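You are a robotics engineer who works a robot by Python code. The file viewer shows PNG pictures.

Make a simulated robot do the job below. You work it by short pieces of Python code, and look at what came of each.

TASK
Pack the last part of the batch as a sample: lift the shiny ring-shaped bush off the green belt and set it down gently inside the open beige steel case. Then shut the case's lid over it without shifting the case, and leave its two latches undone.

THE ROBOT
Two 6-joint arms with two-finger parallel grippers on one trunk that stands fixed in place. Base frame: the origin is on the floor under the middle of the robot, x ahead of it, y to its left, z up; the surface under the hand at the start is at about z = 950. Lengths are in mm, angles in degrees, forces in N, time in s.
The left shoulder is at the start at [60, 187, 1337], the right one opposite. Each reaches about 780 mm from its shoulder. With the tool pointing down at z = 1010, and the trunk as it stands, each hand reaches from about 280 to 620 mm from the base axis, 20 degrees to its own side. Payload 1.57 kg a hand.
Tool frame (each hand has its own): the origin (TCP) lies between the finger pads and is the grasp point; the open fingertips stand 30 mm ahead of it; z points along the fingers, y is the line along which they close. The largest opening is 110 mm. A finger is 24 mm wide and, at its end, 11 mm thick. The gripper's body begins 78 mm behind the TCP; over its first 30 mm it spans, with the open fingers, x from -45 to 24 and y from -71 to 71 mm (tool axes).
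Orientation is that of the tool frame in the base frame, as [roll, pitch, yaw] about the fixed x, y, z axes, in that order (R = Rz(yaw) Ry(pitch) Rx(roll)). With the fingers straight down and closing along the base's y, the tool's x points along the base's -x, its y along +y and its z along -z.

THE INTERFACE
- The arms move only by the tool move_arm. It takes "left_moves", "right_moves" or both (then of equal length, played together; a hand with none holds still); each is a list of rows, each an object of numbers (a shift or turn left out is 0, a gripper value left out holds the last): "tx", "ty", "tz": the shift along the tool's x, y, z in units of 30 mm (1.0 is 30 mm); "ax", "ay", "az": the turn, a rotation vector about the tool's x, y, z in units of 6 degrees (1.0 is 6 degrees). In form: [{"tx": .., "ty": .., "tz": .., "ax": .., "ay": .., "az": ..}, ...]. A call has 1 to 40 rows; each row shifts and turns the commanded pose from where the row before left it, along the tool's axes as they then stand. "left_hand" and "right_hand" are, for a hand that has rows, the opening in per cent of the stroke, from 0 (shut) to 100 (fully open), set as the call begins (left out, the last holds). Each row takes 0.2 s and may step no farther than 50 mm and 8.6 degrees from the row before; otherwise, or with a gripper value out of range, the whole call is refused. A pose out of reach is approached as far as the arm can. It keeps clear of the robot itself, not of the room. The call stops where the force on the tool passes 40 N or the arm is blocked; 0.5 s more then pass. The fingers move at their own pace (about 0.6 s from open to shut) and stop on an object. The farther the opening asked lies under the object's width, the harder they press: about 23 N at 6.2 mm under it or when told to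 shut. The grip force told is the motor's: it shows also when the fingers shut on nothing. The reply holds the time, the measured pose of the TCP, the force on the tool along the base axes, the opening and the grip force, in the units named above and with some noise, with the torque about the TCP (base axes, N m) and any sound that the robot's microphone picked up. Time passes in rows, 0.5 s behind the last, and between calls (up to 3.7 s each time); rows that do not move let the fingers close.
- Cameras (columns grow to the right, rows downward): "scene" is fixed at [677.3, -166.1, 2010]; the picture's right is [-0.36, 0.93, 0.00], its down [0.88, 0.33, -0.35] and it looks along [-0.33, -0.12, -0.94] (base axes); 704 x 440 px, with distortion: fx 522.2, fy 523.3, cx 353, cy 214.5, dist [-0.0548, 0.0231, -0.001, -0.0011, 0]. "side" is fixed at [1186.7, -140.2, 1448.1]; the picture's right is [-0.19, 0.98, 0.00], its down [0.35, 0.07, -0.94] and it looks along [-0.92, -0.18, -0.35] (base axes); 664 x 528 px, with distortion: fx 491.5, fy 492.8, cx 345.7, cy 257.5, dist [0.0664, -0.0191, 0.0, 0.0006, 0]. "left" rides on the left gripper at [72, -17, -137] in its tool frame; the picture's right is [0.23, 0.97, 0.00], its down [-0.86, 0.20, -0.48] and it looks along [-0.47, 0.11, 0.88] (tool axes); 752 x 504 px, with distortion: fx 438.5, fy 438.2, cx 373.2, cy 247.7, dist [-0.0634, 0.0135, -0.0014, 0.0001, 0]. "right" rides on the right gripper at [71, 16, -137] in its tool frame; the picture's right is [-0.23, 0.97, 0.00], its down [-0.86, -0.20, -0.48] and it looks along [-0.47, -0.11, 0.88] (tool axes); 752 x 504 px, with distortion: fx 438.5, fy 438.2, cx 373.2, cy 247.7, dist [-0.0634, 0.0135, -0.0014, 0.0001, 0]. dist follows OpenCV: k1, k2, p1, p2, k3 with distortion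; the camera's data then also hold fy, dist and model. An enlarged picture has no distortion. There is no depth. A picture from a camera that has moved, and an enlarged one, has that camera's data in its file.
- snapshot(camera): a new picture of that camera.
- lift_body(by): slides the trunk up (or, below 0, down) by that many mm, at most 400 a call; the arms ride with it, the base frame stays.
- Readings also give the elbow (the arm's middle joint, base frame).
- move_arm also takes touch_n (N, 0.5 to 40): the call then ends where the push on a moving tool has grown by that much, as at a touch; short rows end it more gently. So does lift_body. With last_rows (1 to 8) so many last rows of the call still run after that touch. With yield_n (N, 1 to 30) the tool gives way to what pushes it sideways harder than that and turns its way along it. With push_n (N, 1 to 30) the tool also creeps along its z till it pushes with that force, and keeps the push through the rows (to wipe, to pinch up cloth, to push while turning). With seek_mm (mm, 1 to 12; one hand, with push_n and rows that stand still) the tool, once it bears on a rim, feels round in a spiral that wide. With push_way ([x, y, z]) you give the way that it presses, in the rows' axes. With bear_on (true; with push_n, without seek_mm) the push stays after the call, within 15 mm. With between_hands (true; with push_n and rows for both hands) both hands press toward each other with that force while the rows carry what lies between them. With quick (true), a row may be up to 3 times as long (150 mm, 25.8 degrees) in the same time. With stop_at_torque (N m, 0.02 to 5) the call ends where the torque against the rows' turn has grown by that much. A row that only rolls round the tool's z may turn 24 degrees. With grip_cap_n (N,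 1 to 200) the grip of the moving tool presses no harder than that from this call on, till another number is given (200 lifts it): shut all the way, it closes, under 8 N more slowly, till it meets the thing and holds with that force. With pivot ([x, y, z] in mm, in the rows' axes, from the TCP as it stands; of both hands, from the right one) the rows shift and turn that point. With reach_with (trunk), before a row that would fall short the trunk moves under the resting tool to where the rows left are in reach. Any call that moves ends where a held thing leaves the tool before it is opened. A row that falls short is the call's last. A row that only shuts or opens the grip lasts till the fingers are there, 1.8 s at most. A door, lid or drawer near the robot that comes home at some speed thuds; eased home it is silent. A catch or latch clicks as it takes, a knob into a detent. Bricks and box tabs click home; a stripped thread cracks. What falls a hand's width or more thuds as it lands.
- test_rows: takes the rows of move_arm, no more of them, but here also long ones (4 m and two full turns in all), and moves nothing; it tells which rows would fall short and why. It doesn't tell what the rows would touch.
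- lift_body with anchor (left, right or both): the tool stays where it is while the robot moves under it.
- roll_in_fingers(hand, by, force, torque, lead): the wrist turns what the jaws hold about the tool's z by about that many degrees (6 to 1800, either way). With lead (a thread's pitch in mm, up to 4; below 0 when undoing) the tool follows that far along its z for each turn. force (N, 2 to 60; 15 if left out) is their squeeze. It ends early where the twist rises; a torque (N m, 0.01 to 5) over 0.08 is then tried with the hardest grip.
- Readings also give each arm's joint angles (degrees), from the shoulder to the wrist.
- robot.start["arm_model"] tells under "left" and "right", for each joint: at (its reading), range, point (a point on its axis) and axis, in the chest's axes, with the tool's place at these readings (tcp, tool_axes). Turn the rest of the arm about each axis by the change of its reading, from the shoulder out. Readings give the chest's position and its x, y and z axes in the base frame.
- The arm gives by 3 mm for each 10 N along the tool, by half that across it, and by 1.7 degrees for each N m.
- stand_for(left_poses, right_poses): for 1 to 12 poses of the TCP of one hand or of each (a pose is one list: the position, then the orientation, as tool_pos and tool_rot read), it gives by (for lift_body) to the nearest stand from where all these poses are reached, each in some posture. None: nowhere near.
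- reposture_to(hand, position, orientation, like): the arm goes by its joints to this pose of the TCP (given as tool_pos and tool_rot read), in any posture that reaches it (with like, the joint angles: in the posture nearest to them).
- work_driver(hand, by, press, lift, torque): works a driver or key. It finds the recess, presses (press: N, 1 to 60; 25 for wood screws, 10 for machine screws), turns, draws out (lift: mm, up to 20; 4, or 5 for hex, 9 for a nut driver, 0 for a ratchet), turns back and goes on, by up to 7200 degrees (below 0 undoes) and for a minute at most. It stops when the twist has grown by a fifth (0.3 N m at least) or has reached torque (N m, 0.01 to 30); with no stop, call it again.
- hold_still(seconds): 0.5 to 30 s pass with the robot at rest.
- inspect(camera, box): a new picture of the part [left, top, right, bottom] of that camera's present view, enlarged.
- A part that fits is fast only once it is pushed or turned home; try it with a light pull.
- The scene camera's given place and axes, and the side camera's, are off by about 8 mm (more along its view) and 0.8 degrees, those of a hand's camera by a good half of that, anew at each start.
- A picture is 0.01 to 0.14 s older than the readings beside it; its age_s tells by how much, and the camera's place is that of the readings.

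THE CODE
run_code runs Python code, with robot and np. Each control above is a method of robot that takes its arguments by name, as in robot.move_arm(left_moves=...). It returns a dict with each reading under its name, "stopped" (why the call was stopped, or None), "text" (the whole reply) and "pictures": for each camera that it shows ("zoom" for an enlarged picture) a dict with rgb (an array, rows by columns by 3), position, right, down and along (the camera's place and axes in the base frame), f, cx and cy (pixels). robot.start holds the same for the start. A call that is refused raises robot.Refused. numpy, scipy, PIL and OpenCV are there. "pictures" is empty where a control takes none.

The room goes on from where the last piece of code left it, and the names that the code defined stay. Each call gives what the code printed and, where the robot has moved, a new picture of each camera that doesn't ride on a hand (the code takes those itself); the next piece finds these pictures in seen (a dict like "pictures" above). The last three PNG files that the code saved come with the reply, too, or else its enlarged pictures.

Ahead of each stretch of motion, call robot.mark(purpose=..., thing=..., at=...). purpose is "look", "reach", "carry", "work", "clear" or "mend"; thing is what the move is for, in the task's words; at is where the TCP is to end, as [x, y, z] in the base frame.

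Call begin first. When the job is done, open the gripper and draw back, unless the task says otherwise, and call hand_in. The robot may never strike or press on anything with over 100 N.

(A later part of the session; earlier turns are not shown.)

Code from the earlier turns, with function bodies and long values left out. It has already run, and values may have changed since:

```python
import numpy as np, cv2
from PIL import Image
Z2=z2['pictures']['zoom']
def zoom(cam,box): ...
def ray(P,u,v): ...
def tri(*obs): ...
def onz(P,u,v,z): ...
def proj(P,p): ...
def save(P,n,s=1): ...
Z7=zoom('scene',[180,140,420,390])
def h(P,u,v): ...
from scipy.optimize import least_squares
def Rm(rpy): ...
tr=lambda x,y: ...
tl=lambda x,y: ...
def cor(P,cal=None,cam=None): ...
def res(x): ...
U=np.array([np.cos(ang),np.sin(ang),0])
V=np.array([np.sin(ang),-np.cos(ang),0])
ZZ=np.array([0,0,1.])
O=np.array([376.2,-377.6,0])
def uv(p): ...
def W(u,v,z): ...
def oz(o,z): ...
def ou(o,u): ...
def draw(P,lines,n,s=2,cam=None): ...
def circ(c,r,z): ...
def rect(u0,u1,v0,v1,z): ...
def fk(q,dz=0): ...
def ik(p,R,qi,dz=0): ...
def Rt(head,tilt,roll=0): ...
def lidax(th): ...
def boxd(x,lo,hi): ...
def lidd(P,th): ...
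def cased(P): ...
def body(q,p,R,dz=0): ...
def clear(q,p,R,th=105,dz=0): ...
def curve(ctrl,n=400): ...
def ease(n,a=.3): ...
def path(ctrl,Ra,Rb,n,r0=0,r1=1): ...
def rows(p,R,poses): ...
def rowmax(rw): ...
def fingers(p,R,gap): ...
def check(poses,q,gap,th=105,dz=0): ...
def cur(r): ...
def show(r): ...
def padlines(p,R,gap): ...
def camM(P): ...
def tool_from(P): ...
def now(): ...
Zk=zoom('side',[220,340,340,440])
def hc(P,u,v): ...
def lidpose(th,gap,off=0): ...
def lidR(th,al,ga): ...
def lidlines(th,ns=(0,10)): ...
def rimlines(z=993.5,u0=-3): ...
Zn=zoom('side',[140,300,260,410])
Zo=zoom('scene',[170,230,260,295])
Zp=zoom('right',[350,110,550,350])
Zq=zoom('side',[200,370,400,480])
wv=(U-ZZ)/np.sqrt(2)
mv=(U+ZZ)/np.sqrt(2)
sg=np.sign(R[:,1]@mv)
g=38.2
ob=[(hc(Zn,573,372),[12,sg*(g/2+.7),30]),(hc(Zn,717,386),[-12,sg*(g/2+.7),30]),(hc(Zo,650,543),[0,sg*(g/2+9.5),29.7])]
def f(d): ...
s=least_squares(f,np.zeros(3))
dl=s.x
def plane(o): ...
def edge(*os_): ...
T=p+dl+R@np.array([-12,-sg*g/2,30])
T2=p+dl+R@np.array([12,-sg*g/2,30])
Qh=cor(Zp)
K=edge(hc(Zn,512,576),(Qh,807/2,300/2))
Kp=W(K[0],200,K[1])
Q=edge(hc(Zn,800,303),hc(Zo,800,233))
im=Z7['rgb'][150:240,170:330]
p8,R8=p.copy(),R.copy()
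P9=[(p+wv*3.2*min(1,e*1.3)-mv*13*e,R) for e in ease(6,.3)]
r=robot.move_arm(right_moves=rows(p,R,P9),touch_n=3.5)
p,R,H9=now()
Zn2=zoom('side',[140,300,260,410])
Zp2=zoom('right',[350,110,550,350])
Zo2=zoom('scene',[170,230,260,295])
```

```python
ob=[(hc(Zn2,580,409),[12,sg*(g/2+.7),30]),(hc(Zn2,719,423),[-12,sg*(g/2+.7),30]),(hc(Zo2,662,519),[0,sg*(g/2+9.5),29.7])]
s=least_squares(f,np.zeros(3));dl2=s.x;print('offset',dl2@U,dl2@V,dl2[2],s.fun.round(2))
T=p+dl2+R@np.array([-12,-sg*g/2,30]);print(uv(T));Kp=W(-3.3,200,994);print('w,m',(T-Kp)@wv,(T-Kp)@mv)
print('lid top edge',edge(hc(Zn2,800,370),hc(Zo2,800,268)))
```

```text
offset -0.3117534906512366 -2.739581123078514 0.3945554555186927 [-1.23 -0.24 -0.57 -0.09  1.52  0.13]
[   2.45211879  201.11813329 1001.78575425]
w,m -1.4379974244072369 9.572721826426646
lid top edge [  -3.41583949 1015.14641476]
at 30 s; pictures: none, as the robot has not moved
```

```python
P10=[(p+wv*0.4*min(1,d/5)-mv*d,R) for d in [1.5,3.5,5.5,7,8.3,9.5,10.7,12,13.5,15]]
r=robot.move_arm(right_moves=rows(p,R,P10),touch_n=4);show(r);r10=r
p,R,H10=now();print((p-p8)@wv,(p-p8)@mv)
Zn3=zoom('side',[140,290,400,490]);Zn3['cam']='side';save(Zn3,'a.png',2)
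Zp3=zoom('right',[350,110,550,350]);Zp3['cam']='right';save(Zp3,'b.png',1)
```

```text
{'stopped': None, 'time': 32.3, 'right_tool_pos': [504.8, -532.5, 1024.9], 'right_tool_rot': [-131.5, -19.6, -57.5], 'right_wrist_force': [-0.1, -0.1, 0.3], 'right_moment': [-0.02, 0.02, 0.0], 'right_finger_gap': 38.0, 'right_grip_force': 0.0, 'right_joint angles': [56.6, 80.6, 0.0, 59.8, 73.9, 50.8, 116.1], 'chest position': [1.3, -2.1, 1336.8]}
["right joints allow a turn about the tool's z of: [50.0, -290.0]", 'heard: thud']
2.0894967316305153 -27.2979300507048
at 32 s; pictures: scene, side, a.png, b.png
```

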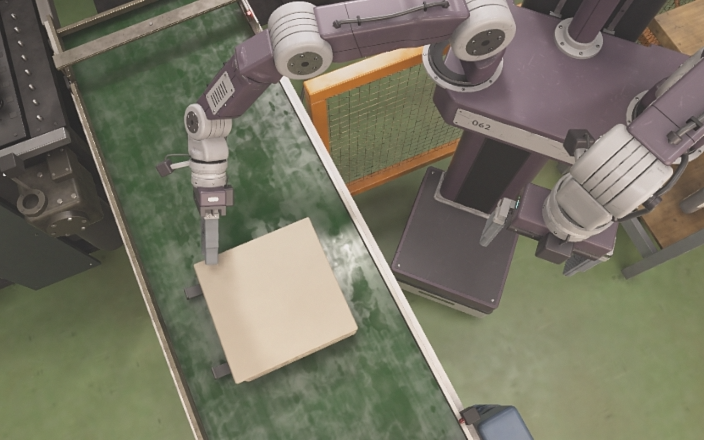

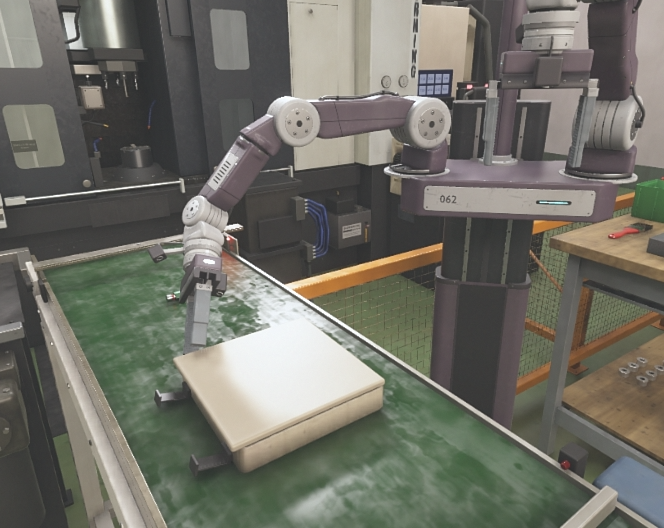

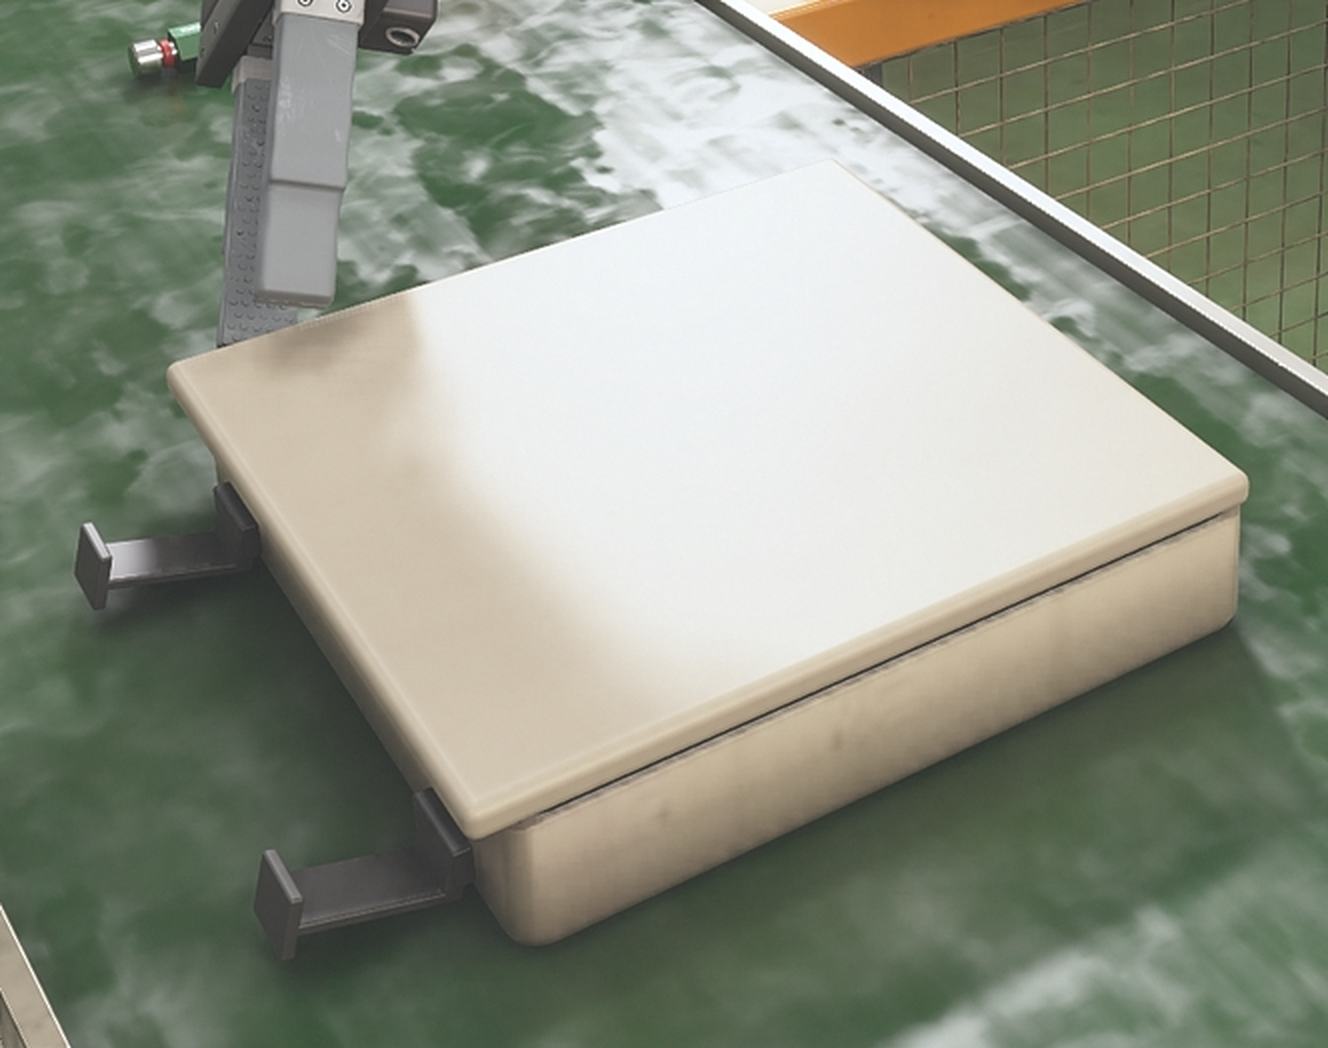

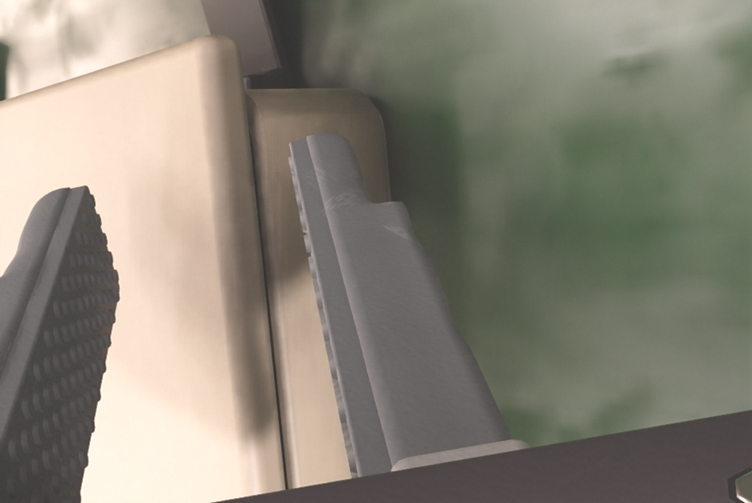

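```python
pe=p-R[:,2]*90+np.array([-35,25,95])
P11=path([p,p-R[:,2]*65,pe],R,R,9);check(P11,r10['right_joint angles'],99,0)
rw=rows(p,R,P11);print(rowmax(rw))
robot.mark(purpose='clear',thing="the case's lid",at=[float(x) for x in pe])
r=robot.move_arm(right_moves=rw,right_hand=90);show(r)
F1=zoom('side',[140,180,450,490]);F2=zoom('scene',[180,140,420,390]);F1['cam']='side';F2['cam']='scene'
Image.fromarray(((F1['rgb'].astype(int)+Z2['rgb'])//2).astype(np.uint8)).resize((1328,1048),Image.LANCZOS).save('a.png')
Image.fromarray(((F2['rgb'].astype(int)+Z7['rgb'])//2).astype(np.uint8)).resize((1408,884),Image.LANCZOS).save('b.png')
save(zoom('side',[180,360,400,490]),'c.png',2)
```

```text
0 [ 500. -536. 1031.] [ 57.  81.  58.  72.  52. 118.] 0.0 (85, 92, 70) fing 37.9 32.3
1 [ 486. -539. 1045.] [ 59.  77.  63.  72.  52. 116.] 0.0 (104, 111, 84) fing 44.5 44.1
2 [ 470. -540. 1065.] [ 61.  72.  69.  72.  53. 114.] 0.0 (127, 134, 104) fing 57.1 58.5
3 [ 455. -540. 1086.] [ 62.  67.  75.  71.  54. 113.] 0.0 (150, 157, 125) fing 72.1 75.9
4 [ 441. -539. 1108.] [ 64.  63.  79.  70.  55. 113.] 0.0 (172, 180, 147) fing 89.8 95.1
5 [ 428. -536. 1131.] [ 65.  58.  84.  69.  56. 113.] 0.0 (195, 202, 170) fing 109.0 115.3
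6 [ 416. -533. 1153.] [ 66.  54.  87.  68.  57. 113.] 0.0 (217, 224, 192) fing 129.1 135.8
7 [ 407. -530. 1171.] [ 67.  50.  90.  67.  57. 114.] 0.0 (234, 242, 210) fing 144.6 151.4
8 [ 403. -529. 1178.] [ 68.  49.  91.  66.  58. 114.] 0.0 (240, 248, 216) fing 150.4 157.4
(np.float64(26.084057716523272), np.float64(4.630461810933249e-15))
{'stopped': None, 'time': 34.4, 'right_tool_pos': [402.2, -525.6, 1176.3], 'right_tool_rot': [-131.7, -19.7, -57.7], 'right_wrist_force': [0.5, 0.2, 0.4], 'right_moment': [0.01, 0.02, -0.06], 'right_finger_gap': 98.9, 'right_grip_force': 0.2, 'right_joint angles': [67.6, 47.9, 0.0, 93.2, 67.6, 56.9, 112.3], 'chest position': [1.0, -1.8, 1337.0]}
["right joints allow a turn about the tool's z of: [60.0, -280.0]"]
at 34 s; pictures: scene, side, a.png, b.png, c.png
```

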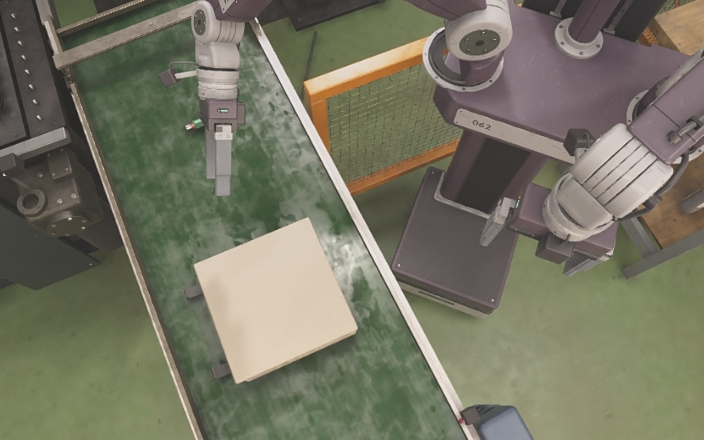

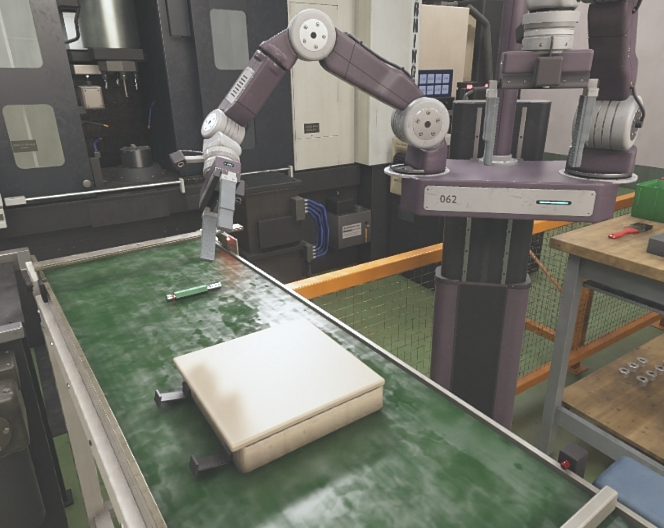

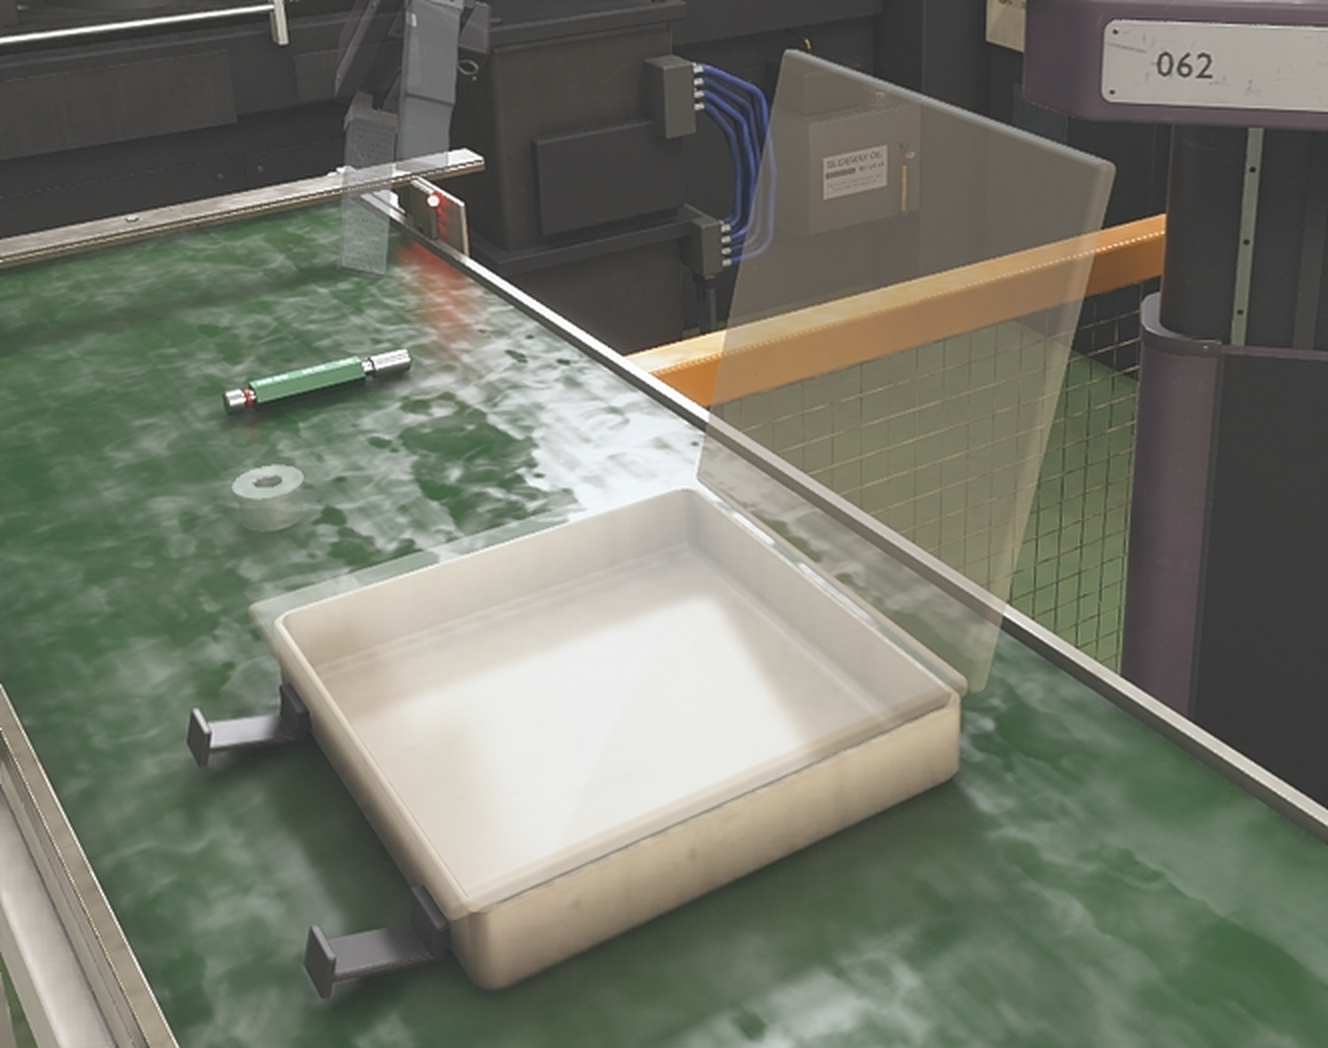

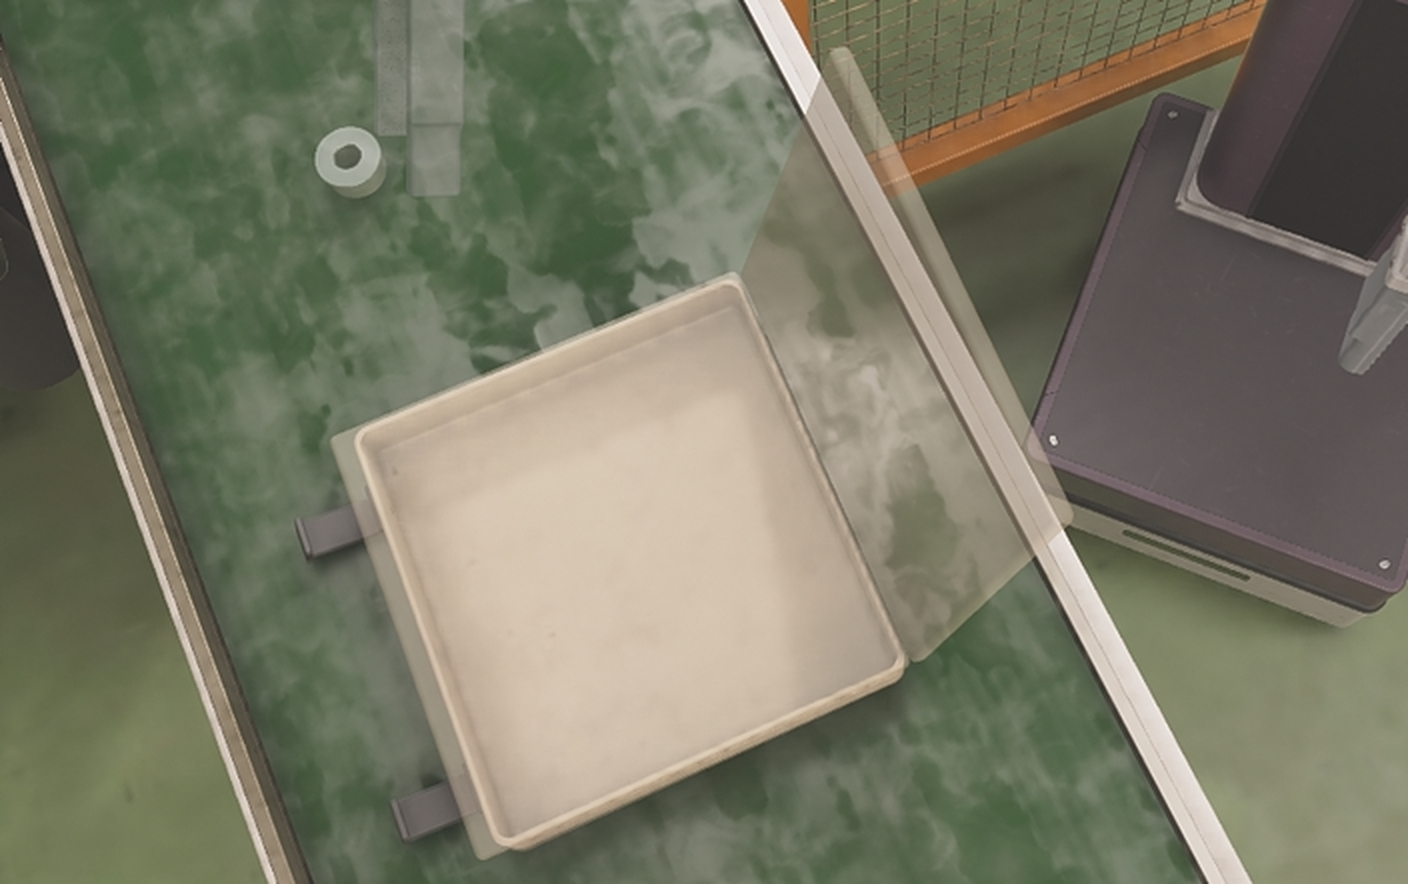

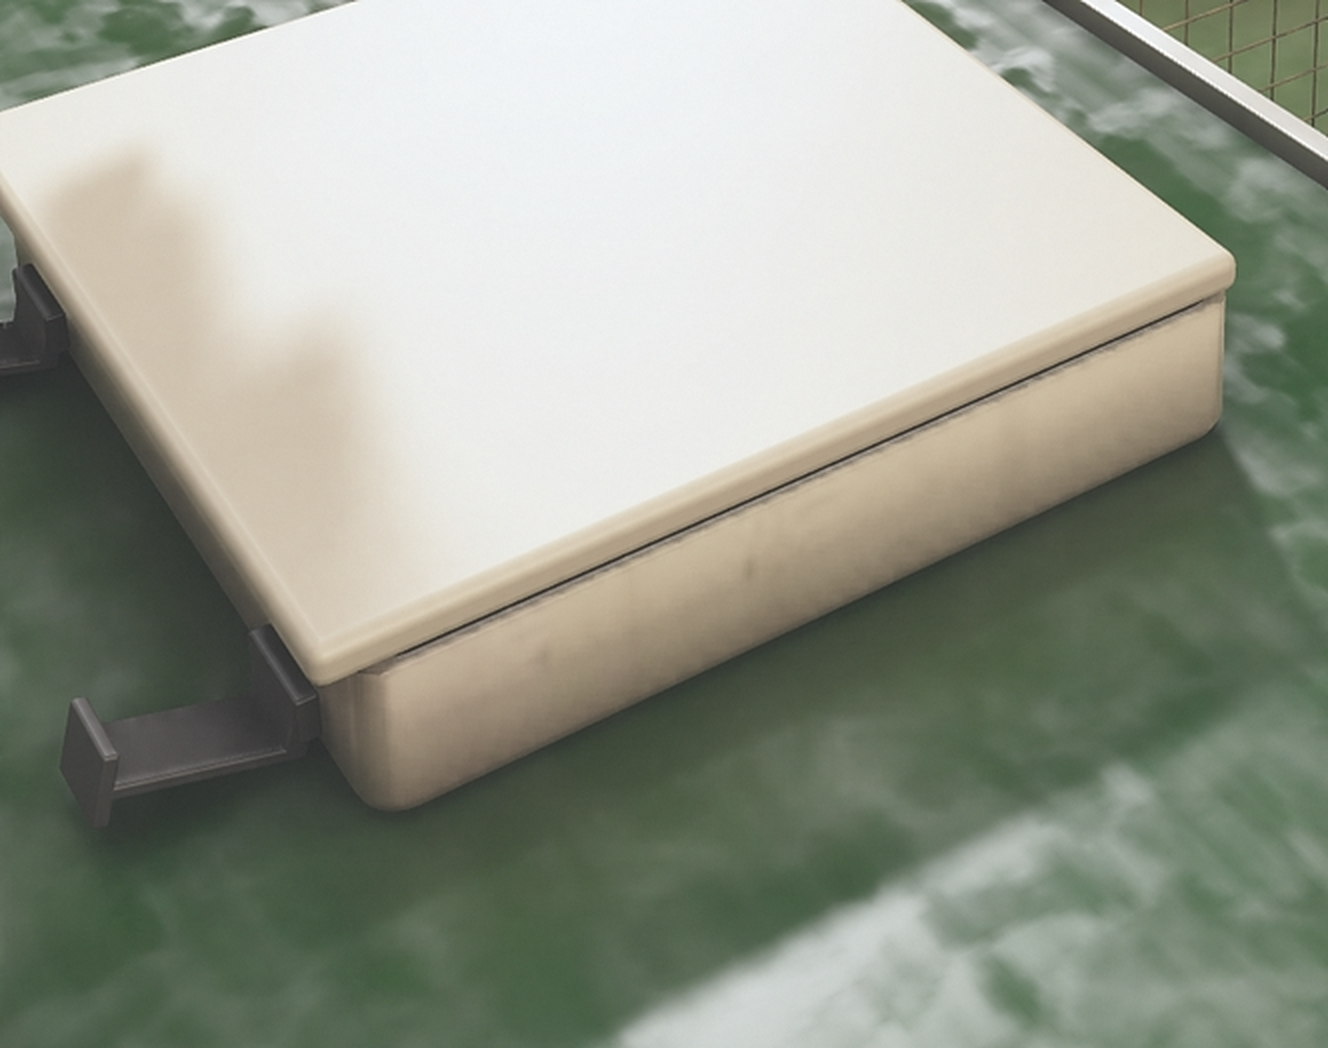

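Request:
hand_in()

```text
Handed in.
```

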